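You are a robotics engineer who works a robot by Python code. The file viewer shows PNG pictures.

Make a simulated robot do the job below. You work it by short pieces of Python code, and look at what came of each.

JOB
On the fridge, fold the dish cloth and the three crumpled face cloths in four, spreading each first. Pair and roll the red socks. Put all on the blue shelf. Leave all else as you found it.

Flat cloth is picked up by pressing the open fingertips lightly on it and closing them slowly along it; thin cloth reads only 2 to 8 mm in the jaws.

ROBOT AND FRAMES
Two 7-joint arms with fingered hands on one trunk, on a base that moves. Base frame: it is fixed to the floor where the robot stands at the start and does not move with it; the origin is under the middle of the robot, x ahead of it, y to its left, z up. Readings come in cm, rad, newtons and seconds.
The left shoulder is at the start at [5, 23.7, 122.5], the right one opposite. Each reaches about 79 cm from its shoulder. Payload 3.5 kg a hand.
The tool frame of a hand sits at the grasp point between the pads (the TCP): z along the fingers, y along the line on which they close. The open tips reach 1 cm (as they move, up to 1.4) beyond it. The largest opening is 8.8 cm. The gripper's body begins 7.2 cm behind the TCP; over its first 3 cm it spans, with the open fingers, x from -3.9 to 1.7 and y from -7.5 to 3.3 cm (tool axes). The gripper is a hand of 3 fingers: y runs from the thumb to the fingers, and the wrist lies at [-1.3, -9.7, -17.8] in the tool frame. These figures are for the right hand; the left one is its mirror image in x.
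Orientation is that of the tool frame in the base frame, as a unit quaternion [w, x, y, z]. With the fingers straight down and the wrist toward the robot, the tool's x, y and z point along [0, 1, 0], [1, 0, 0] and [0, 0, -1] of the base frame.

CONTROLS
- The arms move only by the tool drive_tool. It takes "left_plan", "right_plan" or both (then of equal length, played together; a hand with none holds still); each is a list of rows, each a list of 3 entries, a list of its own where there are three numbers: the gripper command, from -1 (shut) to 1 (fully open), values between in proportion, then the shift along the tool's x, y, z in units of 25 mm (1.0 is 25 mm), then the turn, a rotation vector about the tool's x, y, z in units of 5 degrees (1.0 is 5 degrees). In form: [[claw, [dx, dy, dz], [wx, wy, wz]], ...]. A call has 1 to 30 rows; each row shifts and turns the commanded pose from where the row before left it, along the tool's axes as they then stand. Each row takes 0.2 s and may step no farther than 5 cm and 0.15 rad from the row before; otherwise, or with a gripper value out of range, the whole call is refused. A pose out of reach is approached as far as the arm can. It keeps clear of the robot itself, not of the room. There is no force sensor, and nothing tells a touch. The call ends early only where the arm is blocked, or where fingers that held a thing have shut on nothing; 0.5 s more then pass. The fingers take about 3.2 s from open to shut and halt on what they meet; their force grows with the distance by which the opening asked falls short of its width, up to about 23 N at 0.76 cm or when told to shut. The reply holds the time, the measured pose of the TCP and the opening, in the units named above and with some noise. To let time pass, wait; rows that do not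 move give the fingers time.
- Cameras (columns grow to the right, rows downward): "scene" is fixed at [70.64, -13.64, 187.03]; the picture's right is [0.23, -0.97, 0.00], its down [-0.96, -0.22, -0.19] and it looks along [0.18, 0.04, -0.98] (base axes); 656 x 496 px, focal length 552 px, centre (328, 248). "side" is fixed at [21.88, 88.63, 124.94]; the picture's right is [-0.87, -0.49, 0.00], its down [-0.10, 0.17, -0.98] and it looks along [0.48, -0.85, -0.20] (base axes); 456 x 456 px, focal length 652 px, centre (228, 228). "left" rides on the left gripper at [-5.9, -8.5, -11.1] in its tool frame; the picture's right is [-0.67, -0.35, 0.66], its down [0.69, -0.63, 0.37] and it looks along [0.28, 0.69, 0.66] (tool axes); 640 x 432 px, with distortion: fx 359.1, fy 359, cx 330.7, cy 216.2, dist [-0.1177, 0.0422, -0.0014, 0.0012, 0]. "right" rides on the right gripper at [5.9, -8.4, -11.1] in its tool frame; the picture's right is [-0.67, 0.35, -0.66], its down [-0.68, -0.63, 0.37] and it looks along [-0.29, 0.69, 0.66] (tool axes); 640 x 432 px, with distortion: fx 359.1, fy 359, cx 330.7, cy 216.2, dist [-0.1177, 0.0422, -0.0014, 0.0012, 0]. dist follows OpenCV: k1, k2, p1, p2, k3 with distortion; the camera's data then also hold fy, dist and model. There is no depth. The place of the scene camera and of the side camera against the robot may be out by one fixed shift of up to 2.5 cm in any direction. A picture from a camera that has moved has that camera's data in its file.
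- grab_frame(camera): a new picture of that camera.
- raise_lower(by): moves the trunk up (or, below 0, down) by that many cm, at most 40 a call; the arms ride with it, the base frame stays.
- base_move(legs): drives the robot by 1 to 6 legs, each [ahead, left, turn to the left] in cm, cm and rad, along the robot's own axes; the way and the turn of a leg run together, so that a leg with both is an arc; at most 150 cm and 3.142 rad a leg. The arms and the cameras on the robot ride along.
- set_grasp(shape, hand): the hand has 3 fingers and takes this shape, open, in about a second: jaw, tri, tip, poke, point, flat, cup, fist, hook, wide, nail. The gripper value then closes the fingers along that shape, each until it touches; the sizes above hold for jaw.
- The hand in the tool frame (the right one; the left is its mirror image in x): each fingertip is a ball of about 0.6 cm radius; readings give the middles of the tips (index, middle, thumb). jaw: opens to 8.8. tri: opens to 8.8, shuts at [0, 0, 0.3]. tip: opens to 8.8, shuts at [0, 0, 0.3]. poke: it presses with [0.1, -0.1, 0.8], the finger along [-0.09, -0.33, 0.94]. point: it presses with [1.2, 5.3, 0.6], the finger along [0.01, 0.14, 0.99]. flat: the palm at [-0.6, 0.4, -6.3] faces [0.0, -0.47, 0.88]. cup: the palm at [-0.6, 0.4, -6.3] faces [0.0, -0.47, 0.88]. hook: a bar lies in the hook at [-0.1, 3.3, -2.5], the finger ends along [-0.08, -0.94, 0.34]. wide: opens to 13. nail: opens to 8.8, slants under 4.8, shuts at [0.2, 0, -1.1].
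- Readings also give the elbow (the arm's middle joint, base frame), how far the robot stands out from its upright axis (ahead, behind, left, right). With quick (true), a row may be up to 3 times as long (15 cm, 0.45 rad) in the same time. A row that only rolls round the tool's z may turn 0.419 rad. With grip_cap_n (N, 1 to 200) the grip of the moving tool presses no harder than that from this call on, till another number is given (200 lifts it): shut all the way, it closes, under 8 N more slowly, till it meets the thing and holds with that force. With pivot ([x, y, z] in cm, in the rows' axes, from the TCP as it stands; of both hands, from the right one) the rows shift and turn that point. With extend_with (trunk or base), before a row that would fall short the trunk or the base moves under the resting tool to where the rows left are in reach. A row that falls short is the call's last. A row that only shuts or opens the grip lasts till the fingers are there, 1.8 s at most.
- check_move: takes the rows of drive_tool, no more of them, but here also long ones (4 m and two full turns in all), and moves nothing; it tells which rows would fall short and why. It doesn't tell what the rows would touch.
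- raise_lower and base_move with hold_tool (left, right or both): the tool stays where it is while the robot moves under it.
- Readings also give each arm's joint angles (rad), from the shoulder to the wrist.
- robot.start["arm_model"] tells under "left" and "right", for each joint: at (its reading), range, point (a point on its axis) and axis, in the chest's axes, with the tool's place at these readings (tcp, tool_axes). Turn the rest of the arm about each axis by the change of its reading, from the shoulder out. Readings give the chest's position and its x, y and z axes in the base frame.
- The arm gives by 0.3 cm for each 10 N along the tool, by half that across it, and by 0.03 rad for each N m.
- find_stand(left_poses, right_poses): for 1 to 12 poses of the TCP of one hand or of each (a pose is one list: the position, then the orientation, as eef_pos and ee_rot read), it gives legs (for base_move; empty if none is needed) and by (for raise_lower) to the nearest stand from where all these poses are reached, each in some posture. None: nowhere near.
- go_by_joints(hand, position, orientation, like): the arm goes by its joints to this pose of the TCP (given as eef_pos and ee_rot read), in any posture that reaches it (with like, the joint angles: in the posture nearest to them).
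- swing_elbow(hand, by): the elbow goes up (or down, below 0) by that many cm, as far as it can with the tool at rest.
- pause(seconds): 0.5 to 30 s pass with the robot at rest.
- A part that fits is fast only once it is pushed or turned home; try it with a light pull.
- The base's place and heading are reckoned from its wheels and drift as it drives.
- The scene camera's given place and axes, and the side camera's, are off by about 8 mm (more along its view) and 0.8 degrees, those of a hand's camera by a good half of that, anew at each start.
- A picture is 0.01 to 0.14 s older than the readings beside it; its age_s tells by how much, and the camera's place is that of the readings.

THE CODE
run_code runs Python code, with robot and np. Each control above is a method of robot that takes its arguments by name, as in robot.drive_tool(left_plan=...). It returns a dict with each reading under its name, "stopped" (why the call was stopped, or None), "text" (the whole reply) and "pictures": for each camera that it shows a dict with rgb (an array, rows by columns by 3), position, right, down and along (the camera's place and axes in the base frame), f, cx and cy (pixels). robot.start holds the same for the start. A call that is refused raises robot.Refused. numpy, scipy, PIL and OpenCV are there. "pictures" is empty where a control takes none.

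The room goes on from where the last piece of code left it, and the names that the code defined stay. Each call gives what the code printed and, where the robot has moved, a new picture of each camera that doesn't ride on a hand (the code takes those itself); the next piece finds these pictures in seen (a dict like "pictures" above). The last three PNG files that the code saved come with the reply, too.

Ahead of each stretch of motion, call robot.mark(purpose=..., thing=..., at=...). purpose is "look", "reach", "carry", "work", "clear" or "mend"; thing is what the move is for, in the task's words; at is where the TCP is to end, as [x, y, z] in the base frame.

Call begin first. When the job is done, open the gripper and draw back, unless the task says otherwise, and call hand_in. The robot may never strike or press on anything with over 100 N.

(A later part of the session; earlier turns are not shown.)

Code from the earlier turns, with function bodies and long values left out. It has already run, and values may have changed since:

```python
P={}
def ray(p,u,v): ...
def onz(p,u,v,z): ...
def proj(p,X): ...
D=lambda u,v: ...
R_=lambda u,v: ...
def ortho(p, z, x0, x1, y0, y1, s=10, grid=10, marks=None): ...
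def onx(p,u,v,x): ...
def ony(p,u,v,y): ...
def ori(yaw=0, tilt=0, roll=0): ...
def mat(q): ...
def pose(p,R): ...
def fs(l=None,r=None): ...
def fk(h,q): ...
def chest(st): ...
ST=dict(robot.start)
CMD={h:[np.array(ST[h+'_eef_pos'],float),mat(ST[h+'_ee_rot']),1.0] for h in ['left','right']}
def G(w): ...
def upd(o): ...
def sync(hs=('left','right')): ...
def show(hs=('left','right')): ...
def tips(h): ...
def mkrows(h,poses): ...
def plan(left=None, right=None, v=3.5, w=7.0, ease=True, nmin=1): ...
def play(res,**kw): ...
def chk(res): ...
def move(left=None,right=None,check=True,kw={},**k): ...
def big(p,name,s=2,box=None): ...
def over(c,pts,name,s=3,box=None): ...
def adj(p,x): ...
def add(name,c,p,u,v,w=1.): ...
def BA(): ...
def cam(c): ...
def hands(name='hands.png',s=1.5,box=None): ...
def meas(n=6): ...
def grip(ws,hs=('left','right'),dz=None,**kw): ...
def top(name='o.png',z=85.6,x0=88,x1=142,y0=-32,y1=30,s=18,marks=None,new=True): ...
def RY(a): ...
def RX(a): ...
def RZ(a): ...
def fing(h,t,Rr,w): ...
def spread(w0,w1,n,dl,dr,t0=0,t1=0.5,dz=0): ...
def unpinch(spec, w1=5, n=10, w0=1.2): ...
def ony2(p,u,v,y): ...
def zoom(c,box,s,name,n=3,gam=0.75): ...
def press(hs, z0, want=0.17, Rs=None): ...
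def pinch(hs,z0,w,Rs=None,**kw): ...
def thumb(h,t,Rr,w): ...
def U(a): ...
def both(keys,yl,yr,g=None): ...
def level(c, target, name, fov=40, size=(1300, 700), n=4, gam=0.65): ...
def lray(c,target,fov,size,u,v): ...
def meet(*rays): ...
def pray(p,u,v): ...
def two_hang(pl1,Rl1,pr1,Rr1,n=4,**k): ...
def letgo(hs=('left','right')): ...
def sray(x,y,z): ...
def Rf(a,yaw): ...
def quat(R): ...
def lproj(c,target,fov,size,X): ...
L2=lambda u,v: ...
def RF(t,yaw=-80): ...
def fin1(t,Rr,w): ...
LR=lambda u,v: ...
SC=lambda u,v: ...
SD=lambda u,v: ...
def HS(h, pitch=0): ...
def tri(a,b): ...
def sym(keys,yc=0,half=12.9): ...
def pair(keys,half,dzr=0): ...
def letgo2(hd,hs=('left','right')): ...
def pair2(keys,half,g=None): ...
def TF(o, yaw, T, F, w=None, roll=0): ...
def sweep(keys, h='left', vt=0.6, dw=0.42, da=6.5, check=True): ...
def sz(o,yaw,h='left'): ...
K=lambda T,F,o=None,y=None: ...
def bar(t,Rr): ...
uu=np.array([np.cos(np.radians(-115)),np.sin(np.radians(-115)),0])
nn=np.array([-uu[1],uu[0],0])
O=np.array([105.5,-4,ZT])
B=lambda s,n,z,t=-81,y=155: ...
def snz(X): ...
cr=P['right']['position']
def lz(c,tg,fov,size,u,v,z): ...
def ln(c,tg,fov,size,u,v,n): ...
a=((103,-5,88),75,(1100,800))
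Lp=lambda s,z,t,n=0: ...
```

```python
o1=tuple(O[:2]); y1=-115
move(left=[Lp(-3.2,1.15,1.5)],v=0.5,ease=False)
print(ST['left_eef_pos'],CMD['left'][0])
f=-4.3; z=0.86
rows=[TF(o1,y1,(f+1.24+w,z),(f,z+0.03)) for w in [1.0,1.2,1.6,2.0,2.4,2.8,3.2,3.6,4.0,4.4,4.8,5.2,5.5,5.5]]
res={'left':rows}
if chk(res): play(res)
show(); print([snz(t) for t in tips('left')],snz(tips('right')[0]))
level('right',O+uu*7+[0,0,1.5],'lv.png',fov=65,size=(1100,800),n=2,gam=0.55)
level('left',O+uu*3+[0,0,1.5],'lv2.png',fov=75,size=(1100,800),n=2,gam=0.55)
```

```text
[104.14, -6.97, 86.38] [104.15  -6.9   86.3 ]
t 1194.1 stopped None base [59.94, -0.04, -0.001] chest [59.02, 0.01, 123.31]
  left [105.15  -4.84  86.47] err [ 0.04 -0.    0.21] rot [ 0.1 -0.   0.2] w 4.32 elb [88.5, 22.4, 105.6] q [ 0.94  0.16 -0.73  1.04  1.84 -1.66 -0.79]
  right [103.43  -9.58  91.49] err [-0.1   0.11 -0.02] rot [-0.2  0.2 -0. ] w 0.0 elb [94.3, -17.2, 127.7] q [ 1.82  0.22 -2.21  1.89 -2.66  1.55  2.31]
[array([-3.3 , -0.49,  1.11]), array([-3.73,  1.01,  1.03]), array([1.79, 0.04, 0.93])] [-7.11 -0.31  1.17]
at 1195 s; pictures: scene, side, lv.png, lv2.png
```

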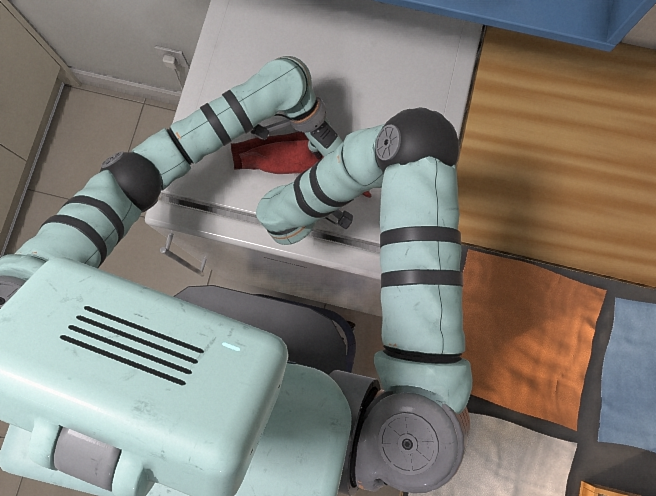

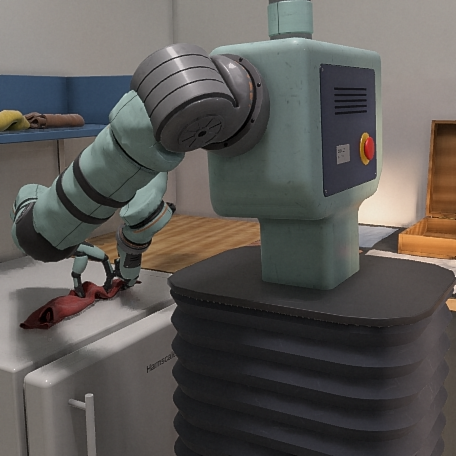

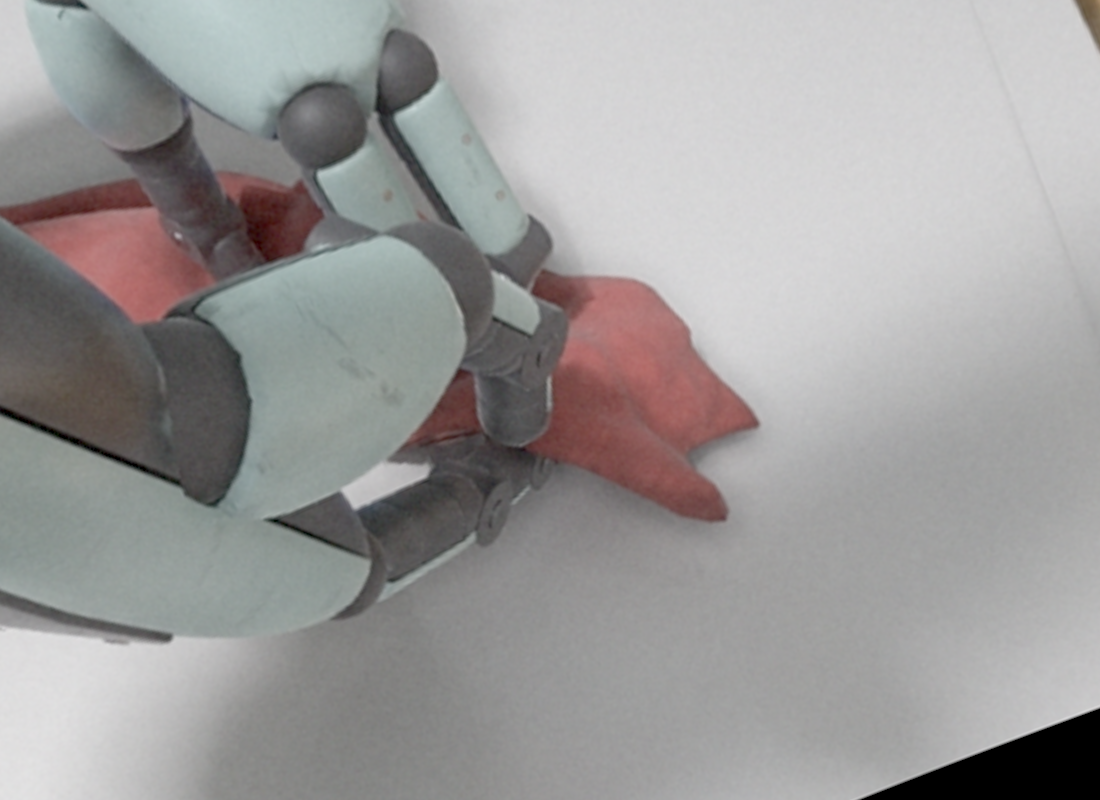

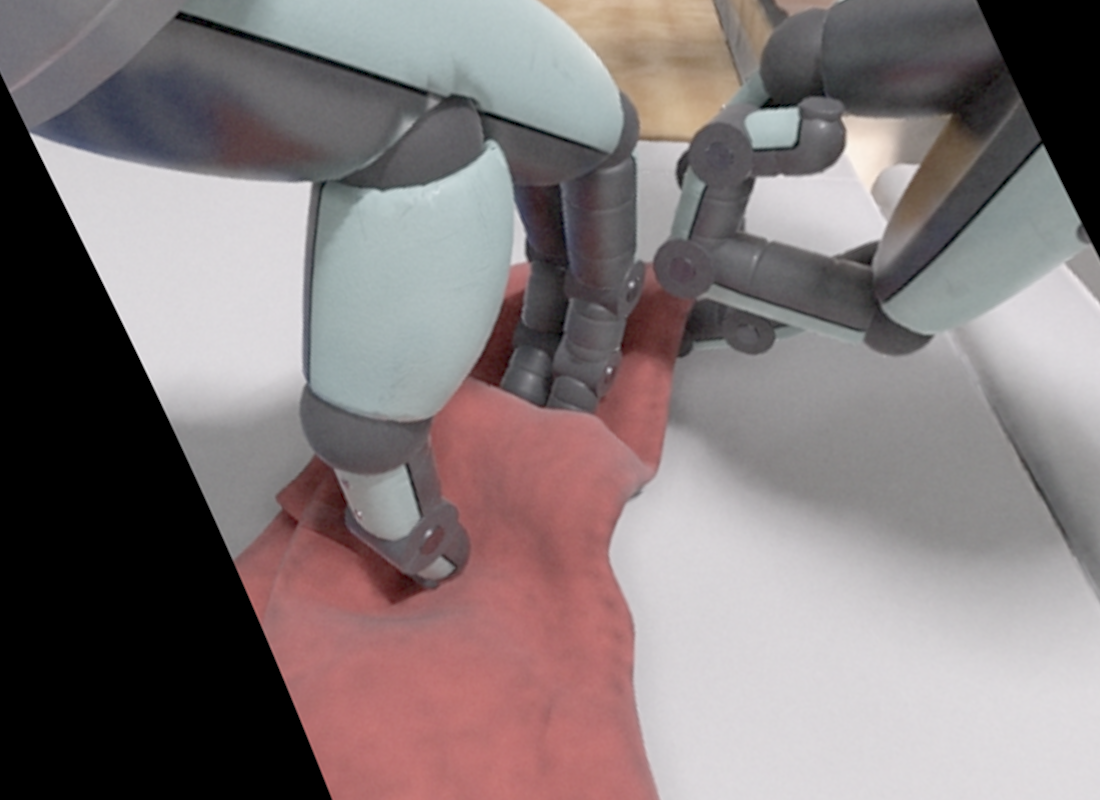

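```python
robot.mark(purpose='work',thing='red socks',at=[102.1,-12.2,86.3])
oA=tuple((O+0.4*nn)[:2]); oB=tuple(O[:2])
res=sweep([K((2.4,0.9),(-4.3,0.9),oB),K((2.5,3.2),(-4.5,3.8),oB),K((0,4.3),(-7.8,5.6),oA),K((-4.2,3.8),(-13,4.6),oA),K((-4.5,1.15),(-13.4,1.05),oA)],vt=1.2,dw=0.55)
play(res)
show(); print([snz(t) for t in tips('left')],snz(tips('right')[0]))
level('right',O+uu*8+[0,0,1.5],'lv.png',fov=65,size=(1100,800),n=2,gam=0.55)
level('left',O+uu*7+[0,0,1.5],'lv2.png',fov=75,size=(1100,800),n=2,gam=0.55)
```

```text
t 1197.7 stopped None base [59.94, -0.04, -0.001] chest [59.07, -0.07, 123.31]
  left [102.14 -12.37  86.51] err [ 0.06 -0.09  0.03] rot [0.  0.1 0. ] w 7.7 elb [88.1, 17.5, 106.1] q [ 0.99  0.   -0.8   0.98  1.73 -1.56 -0.71]
  right [103.44  -9.64  91.48] err [-0.09  0.05 -0.03] rot [-0.1  0.1  0.1] w 0.0 elb [94.2, -17.2, 127.7] q [ 1.82  0.22 -2.21  1.89 -2.66  1.55  2.31]
[array([-13.4 ,  -0.03,   1.03]), array([-13.46,   1.42,   1.04]), array([-4.5 ,  0.52,  0.96])] [-7.15 -0.27  1.16]
at 1198 s; pictures: scene, side, lv.png, lv2.png
```

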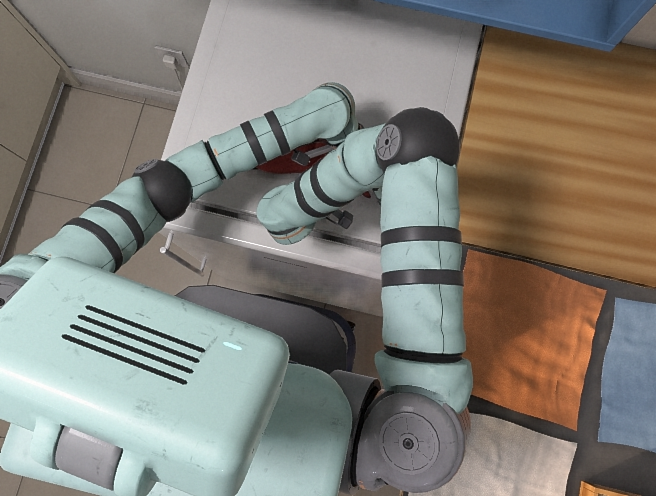

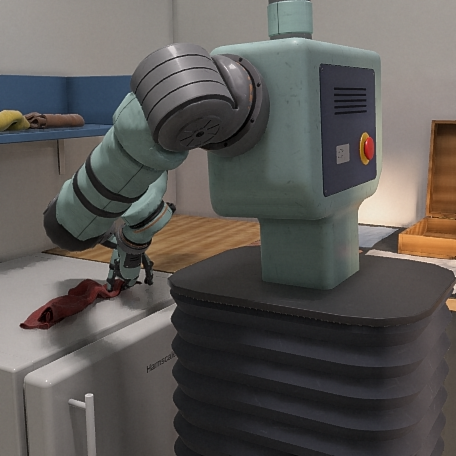

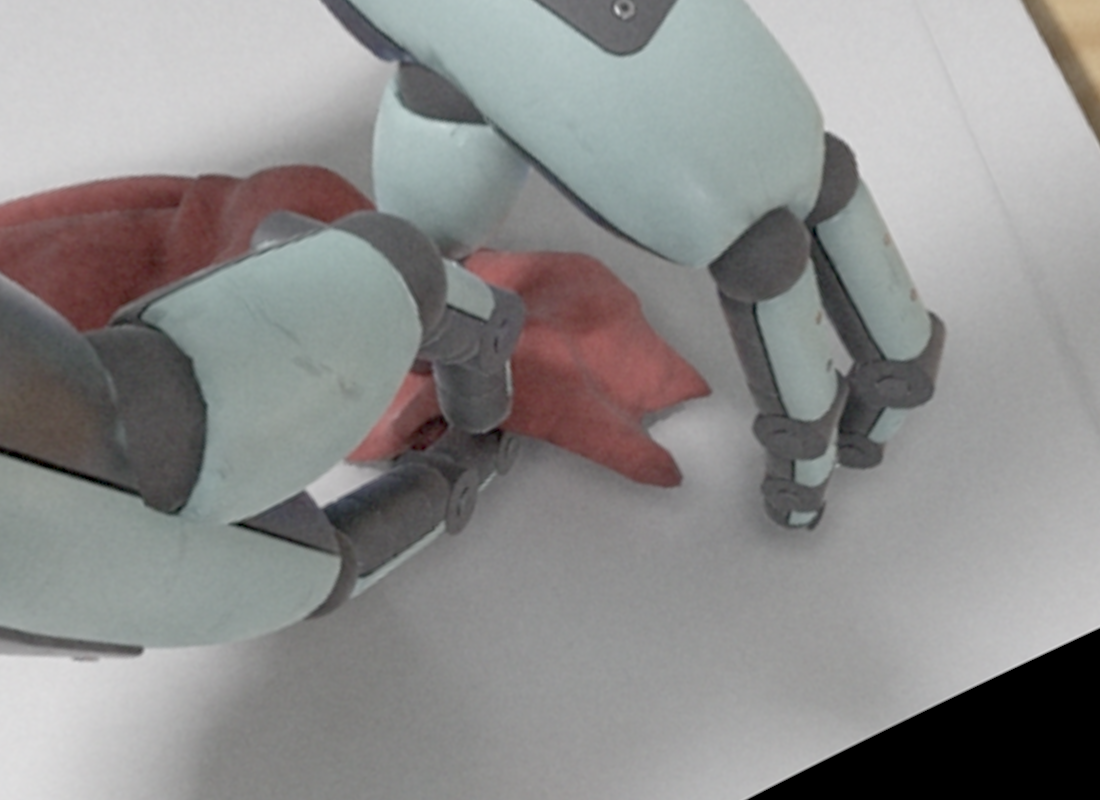

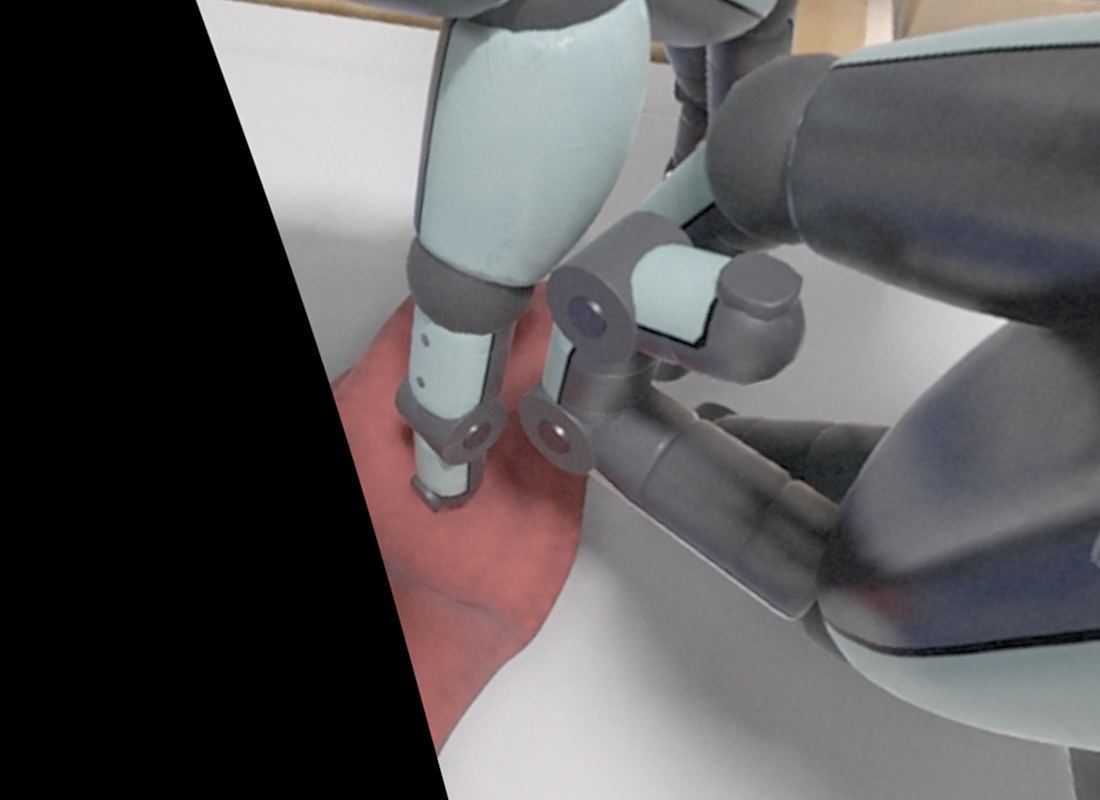

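```python
move(right=[B(-6.8,-0.4,1.8),B(-6.3,-0.8,2.6)],v=0.45)
show(['right']); print(snz(tips('right')[0]))
level('right',O+uu*8+[0,0,2],'lv.png',fov=45,size=(1100,800),n=3,gam=0.5)
level('left',O+uu*7+[0,0,2.5],'lv2.png',fov=75,size=(1100,800),n=2,gam=0.55)
zoom('side',(70,240,190,320),9,'s.png',n=3)
```

```text
t 1199.2 stopped None base [59.94, -0.04, -0.001] chest [59.07, -0.06, 123.31]
  right [103.36  -8.55  93.08] err [-0.1   0.11 -0.03] rot [-0.2  0.2 -0. ] w 0.0 elb [94.0, -16.8, 128.9] q [ 1.85  0.22 -2.17  1.9  -2.62  1.57  2.29]
[-6.2  -0.81  2.76]
at 1200 s; pictures: scene, side, lv.png, lv2.png, s.png
```

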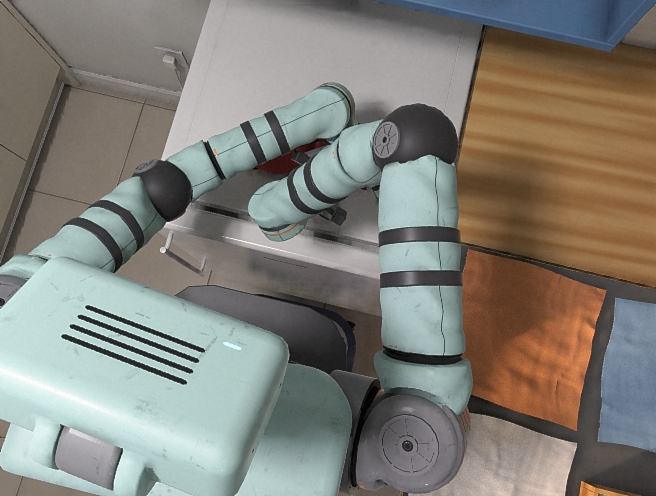

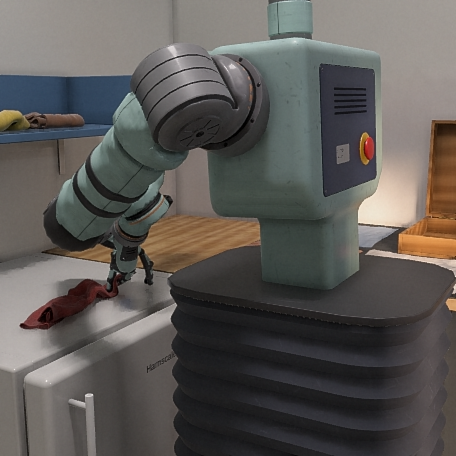

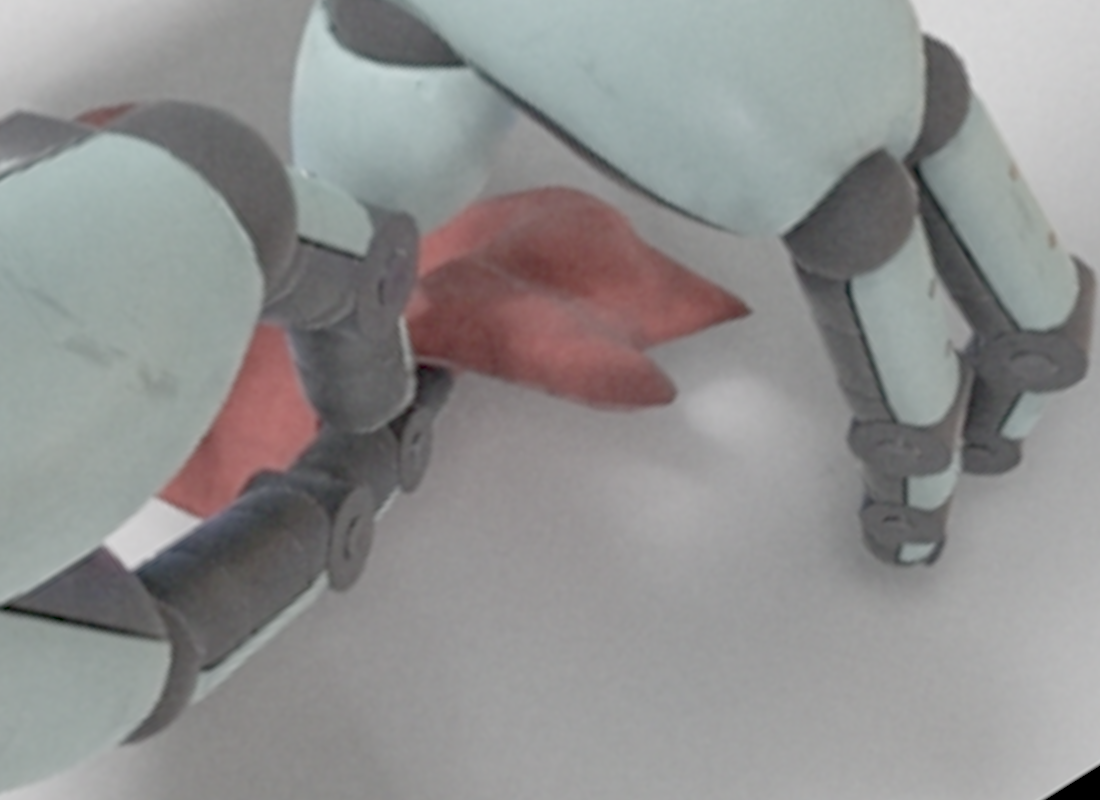

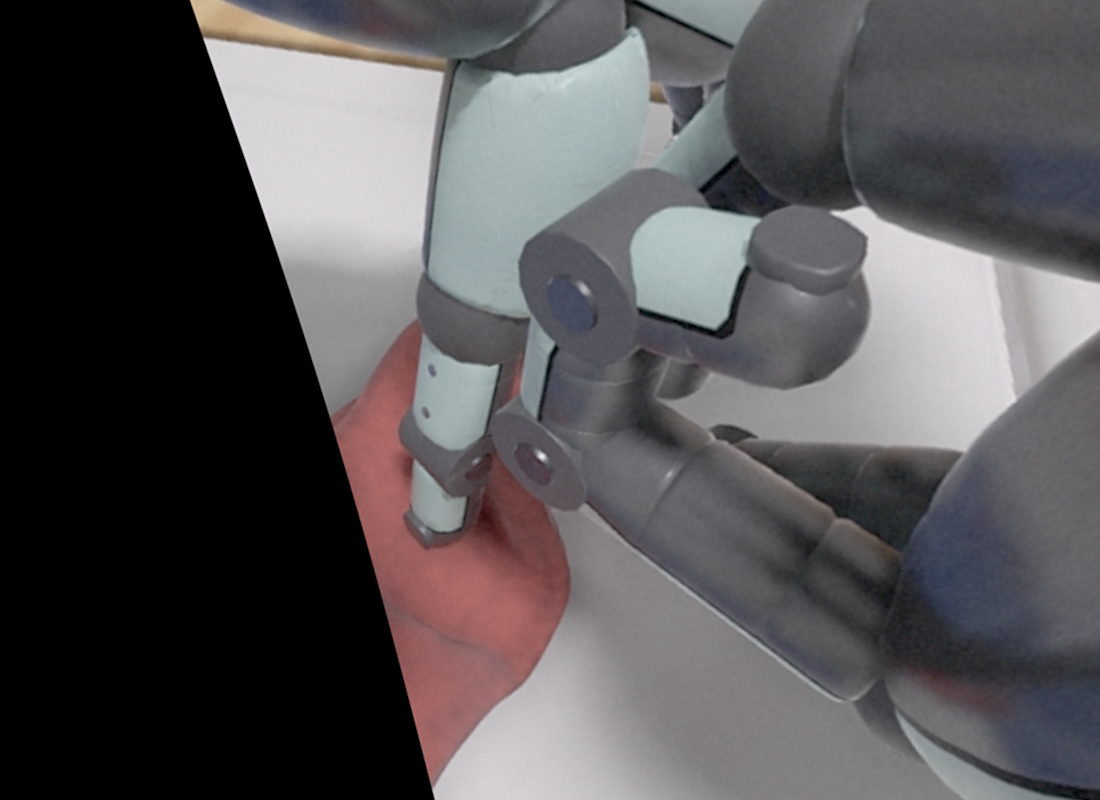

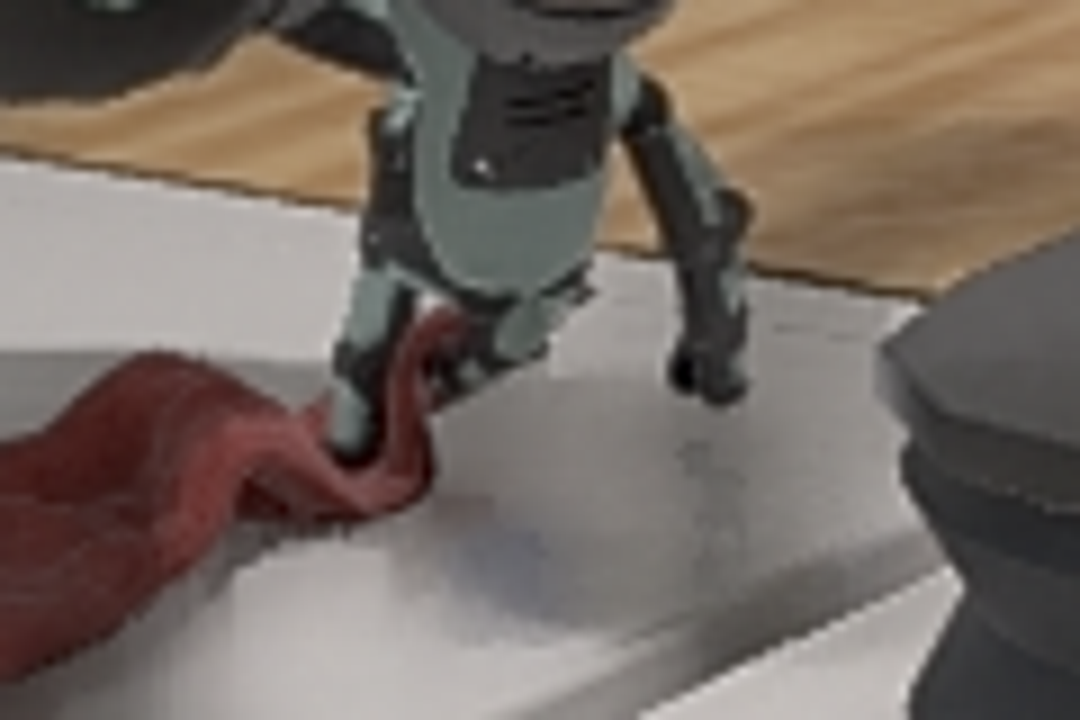

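```python
res=sweep([K((-4.5,1.15),(-13.4,1.05),oA),K((-4.5,1.1),(-9,0.95),oA),K((-4.5,1.1),(-6.7,1.2),oA)],vt=0.6,dw=0.42,check=False)
n=len(res['left']); zz=np.interp(np.arange(1,n+1),[0,n*0.45,n],[2.6,3.0,4.6]); ss=np.interp(np.arange(1,n+1),[0,n*0.45,n],[-6.3,-6.3,-6.1]); n_=np.interp(np.arange(1,n+1),[0,n*0.45,n],[-0.8,-0.8,-1.0])
res['right']=[B(a,b,c) for a,b,c in zip(ss,n_,zz)]
if chk(res): play(res)
show(); print([snz(t) for t in tips('left')],snz(tips('right')[0]))
level('right',O+uu*7+[0,0,3],'lv.png',fov=50,size=(1100,800),n=3,gam=0.5)
level('left',O+uu*6+[0,0,2.5],'lv2.png',fov=75,size=(1100,800),n=2,gam=0.55)
zoom('side',(70,240,190,320),9,'s.png',n=3)
```

```text
t 1203.4 stopped None base [59.94, -0.04, -0.001] chest [59.08, -0.03, 123.31]
  left [103.53  -9.27  86.56] err [ 0.02 -0.05  0.03] rot [0.1 0.1 0.1] w 1.0 elb [87.9, 19.9, 105.2] q [ 0.94  0.07 -0.72  0.98  1.84 -1.59 -0.83]
  right [103.24  -8.33  95.06] err [-0.12  0.07 -0.05] rot [-0.2  0.2 -0. ] w 0.0 elb [93.9, -17.1, 130.5] q [ 1.9   0.24 -2.15  1.94 -2.6   1.58  2.27]
[array([-6.49,  0.05,  1.36]), array([-6.26,  1.34,  1.36]), array([-5.  ,  0.33,  1.34])] [-6.05 -1.01  4.74]
at 1203 s; pictures: scene, side, lv.png, lv2.png, s.png
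```

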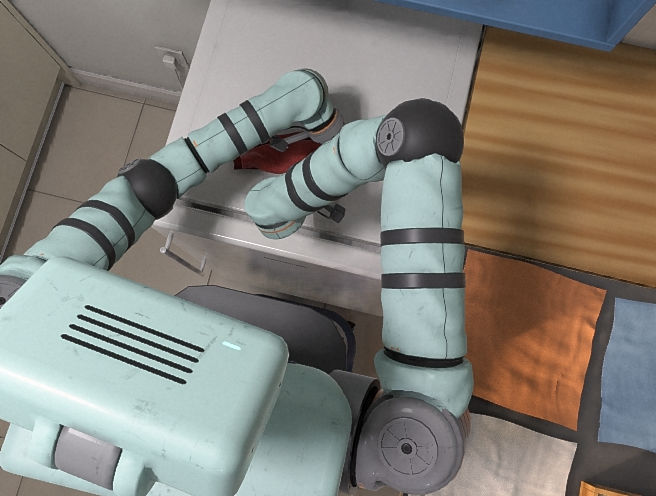

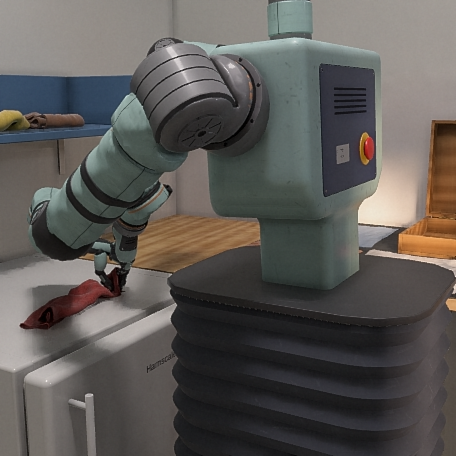

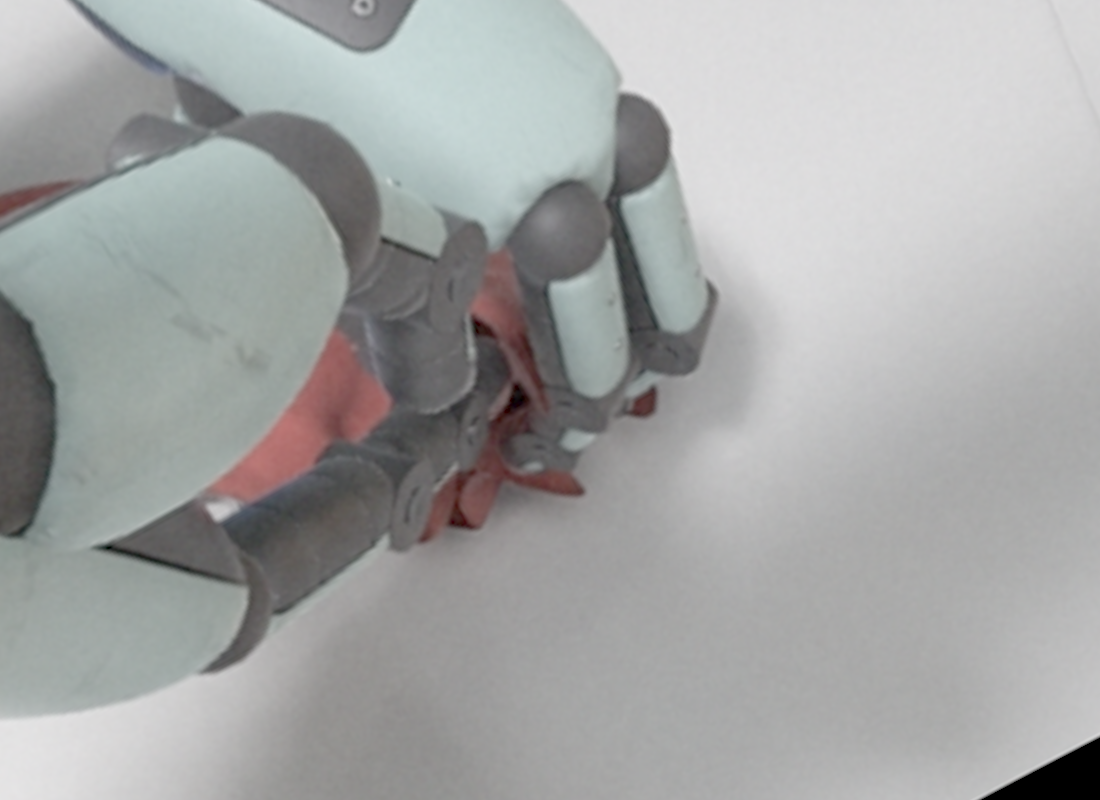

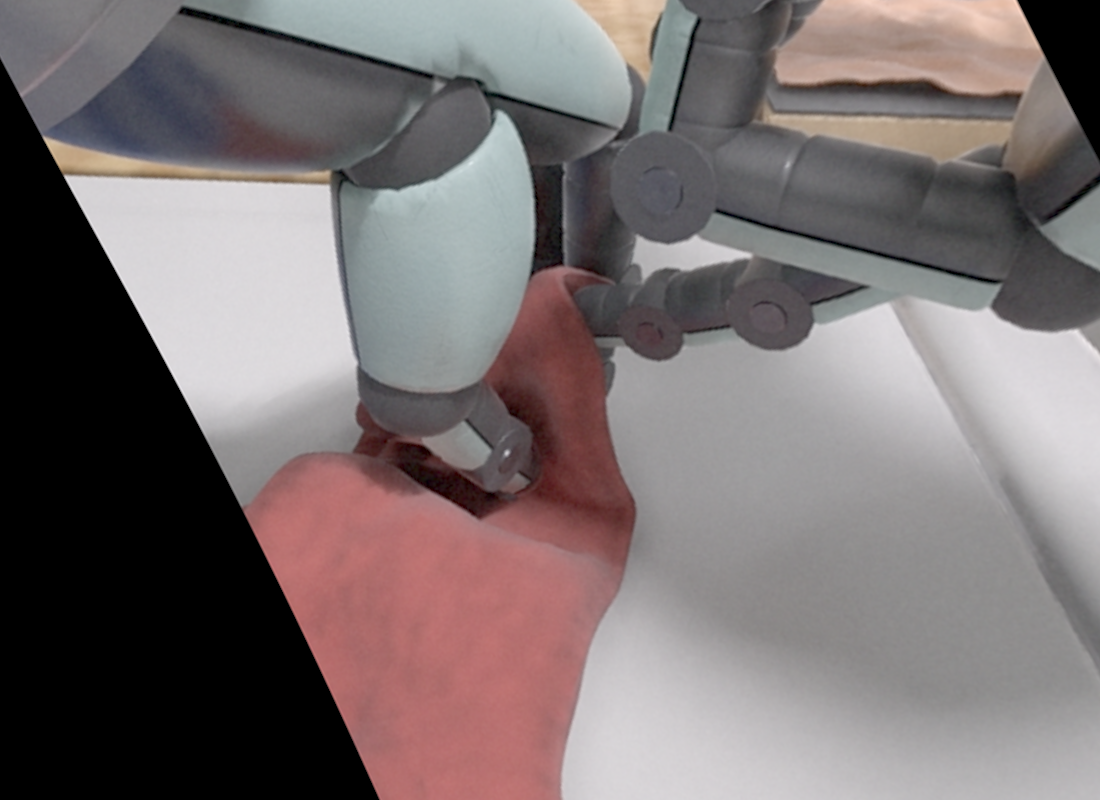

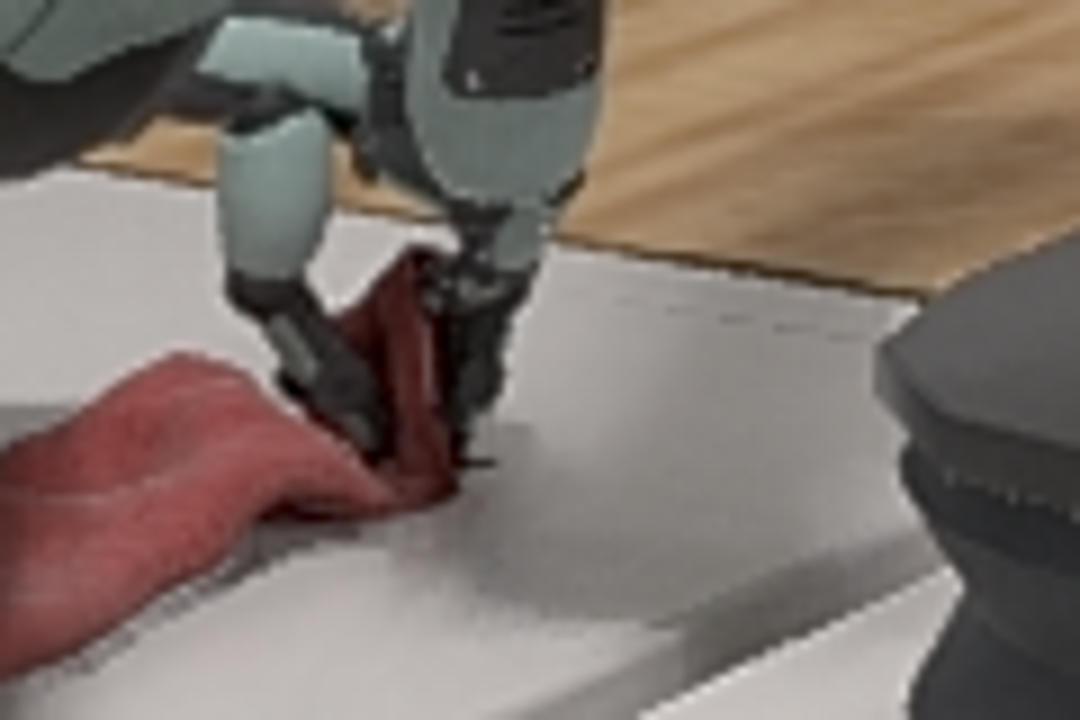

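```python
cr=P['right']['position']; a=(O+uu*7+[0,0,3],50,(1100,800))
for nm,px in dict(near=(583,490),far=(655,400),loop=(470,520),edge=(425,538)).items():
    print(nm,[snz(lz(cr,*a,*px,z)) for z in (85.3,86.0,87.0)])
level('right',O+uu*6.5+[0,0,1.5],'lv.png',fov=24,size=(1200,1000),n=6,gam=0.45)
zoom('side',(95,255,145,305),20,'s.png',n=8,gam=0.55)
print(ST['left_fingertips'])
```

```text
near [array([-7.69, -0.03,  0.15]), array([-7.8 , -0.38,  0.85]), array([-7.96, -0.87,  1.85])]
far [array([-8.34,  2.41,  0.15]), array([-8.43,  1.98,  0.85]), array([-8.55,  1.37,  1.85])]
loop [array([-5.92, -1.41,  0.15]), array([-6.09, -1.71,  0.85]), array([-6.33, -2.13,  1.85])]
edge [array([-5.27, -2.06,  0.15]), array([-5.47, -2.33,  0.85]), array([-5.75, -2.73,  1.85])]
[[-0.39, 0.87, 0.16], [0.9, 0.64, 0.13], [-0.11, -0.61, 0.0]]
at 1203 s; pictures: lv.png, s.png
```

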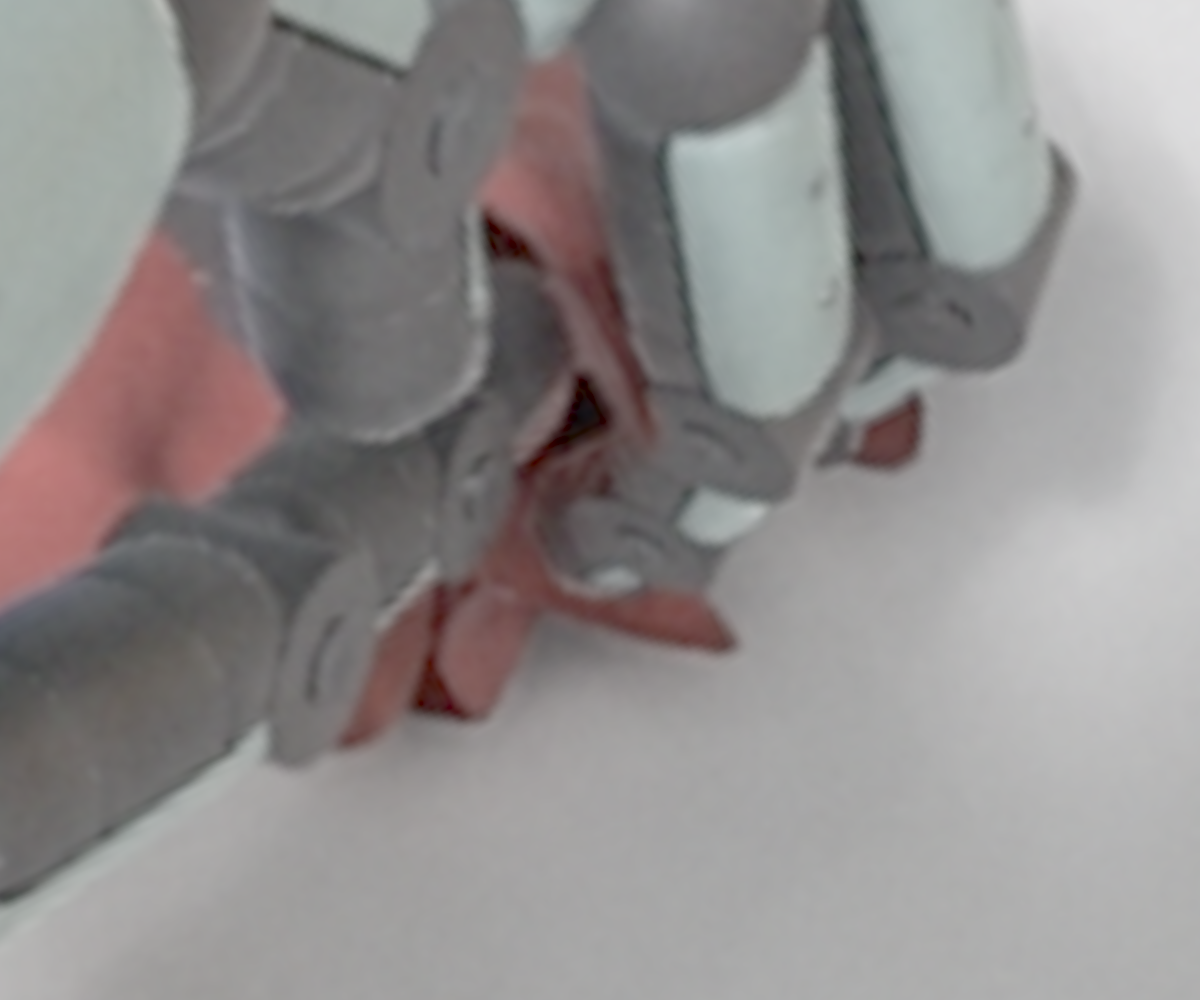

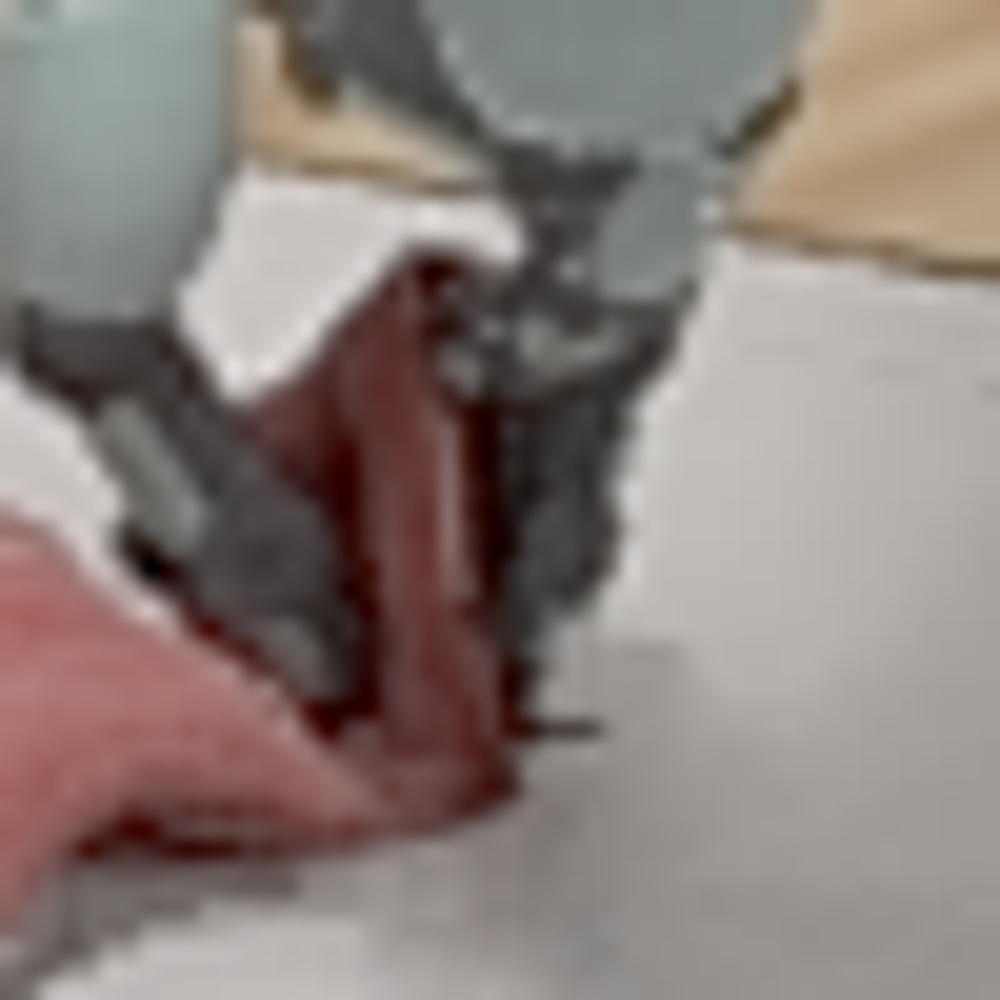

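```python
p,Rr,g=TF(oA,y1,(-4.5,0.88),(-6.75,0.72))
move(left=[(p,Rr,g)],v=0.4,ease=False)
print(np.array(ST['left_eef_pos'])-CMD['left'][0],[snz(t) for t in tips('left')])
grip([0,0,0],hs=['left'])
print(ST['left_width'],ST['left_fingertips'])
move(right=[B(-6.0,-1.2,6.0),B(-5.9,-1.7,6.9),B(-6.3,-5,6.5)],v=0.7)
show()
level('right',O+uu*6+[0,0,3],'lv.png',fov=50,size=(1100,800),n=3,gam=0.5)
level('left',O+uu*6+[0,0,2.5],'lv2.png',fov=75,size=(1100,800),n=2,gam=0.55)
```

```text
[-0.03 -0.1   0.12] [array([-6.7 , -0.07,  0.68]), array([-6.72,  1.32,  0.87]), array([-4.81,  0.36,  0.97])]
0.0 [[-0.43, 0.39, 0.46], [0.59, 0.33, 0.27], [-0.04, -0.8, 0.41]]
t 1208.1 stopped None base [59.94, -0.04, -0.001] chest [59.0, -0.04, 123.34]
  left [103.52  -9.36  86.4 ] err [ 0.04 -0.09  0.21] rot [ 0.1 -0.2  0.2] w 0.0 elb [88.4, 19.4, 105.9] q [ 0.97  0.07 -0.78  1.01  1.76 -1.59 -0.74]
  right [99.51 -6.74 97.03] err [-0.14  0.15  0.02] rot [-0.2  0.2 -0. ] w 0.0 elb [93.0, -14.9, 132.1] q [ 1.97  0.19 -2.09  2.03 -2.55  1.66  2.32]
at 1208 s; pictures: scene, side, lv.png, lv2.png
```

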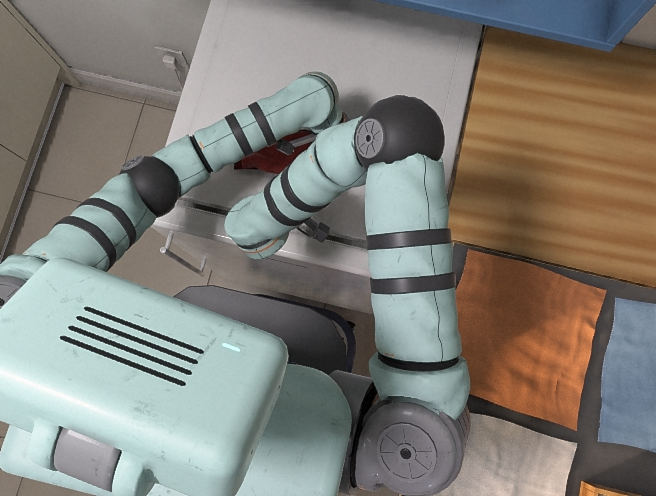

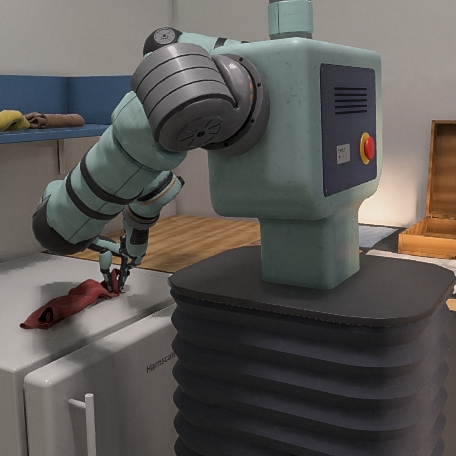

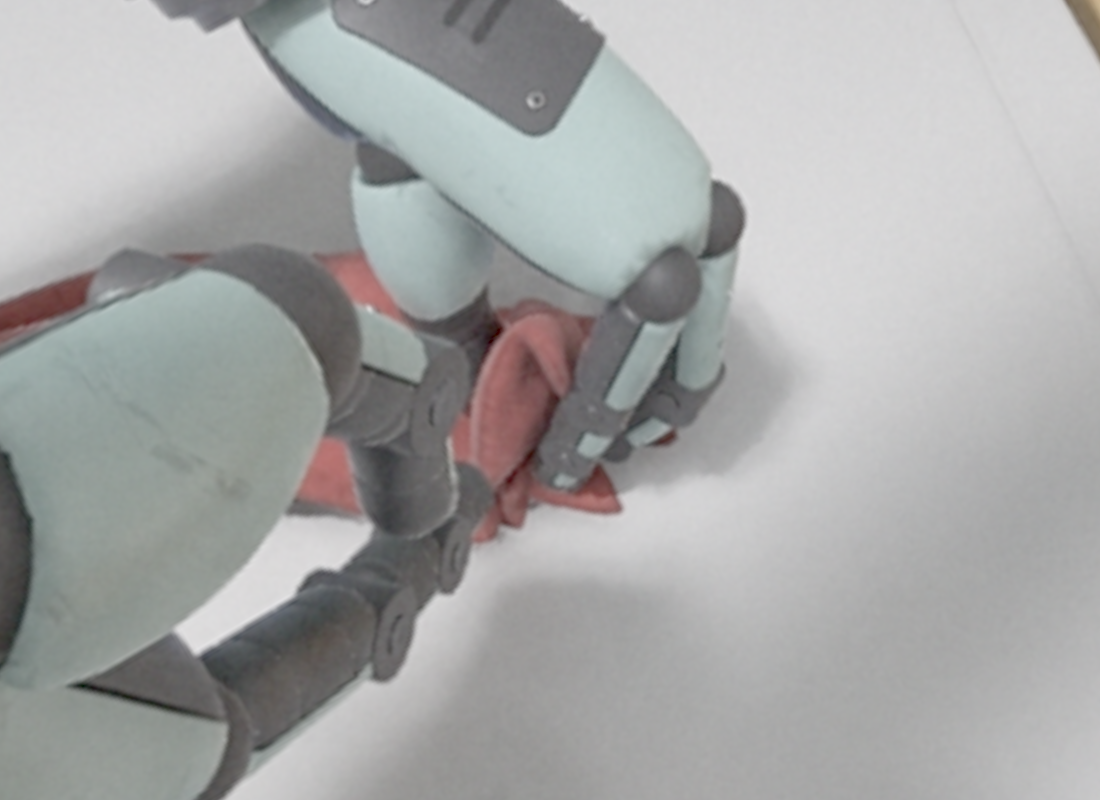

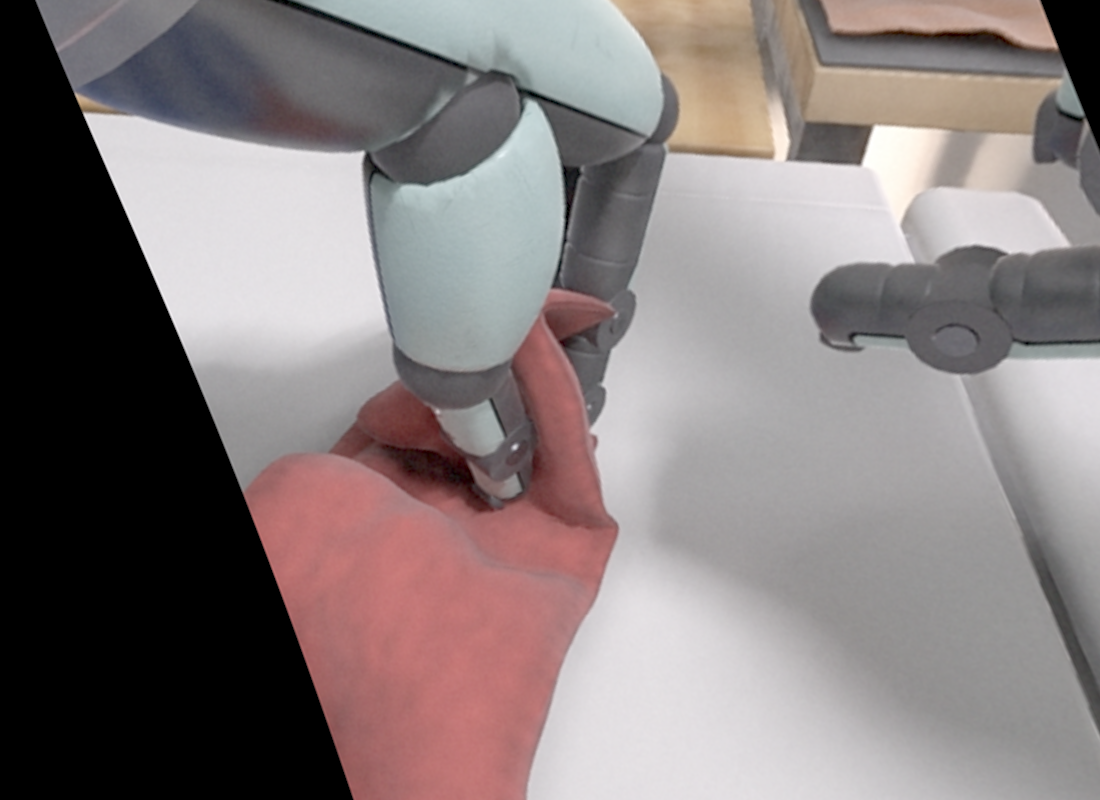

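```python
Lp=lambda s,z,t,n=0.4,y=-115:(O-uu*s+nn*n+[0,0,z],ori(y,t))
move(left=[Lp(-6.0,2.2,2),Lp(-6.3,4.0,12)],v=0.7,w=4)
show(['left']); print(ST['left_fingertips'])
level('right',O+uu*6+[0,0,3],'lv.png',fov=50,size=(1100,800),n=3,gam=0.5)
level('left',O+uu*6+[0,0,3],'lv2.png',fov=75,size=(1100,800),n=2,gam=0.55)
zoom('side',(50,230,170,320),9,'s.png',n=3)
```

```text
t 1209.6 stopped None base [59.94, -0.04, -0.001] chest [59.06, -0.02, 123.33]
  left [103.25  -9.93  89.17] err [ 0.05 -0.05  0.02] rot [-0.  -0.1  0.1] w 0.0 elb [88.0, 20.4, 105.3] q [ 0.93  0.09 -0.68  1.03  1.92 -1.62 -0.81]
[[-0.43, 0.39, 0.46], [0.59, 0.33, 0.27], [-0.04, -0.8, 0.41]]
at 1210 s; pictures: scene, side, lv.png, lv2.png, s.png
```

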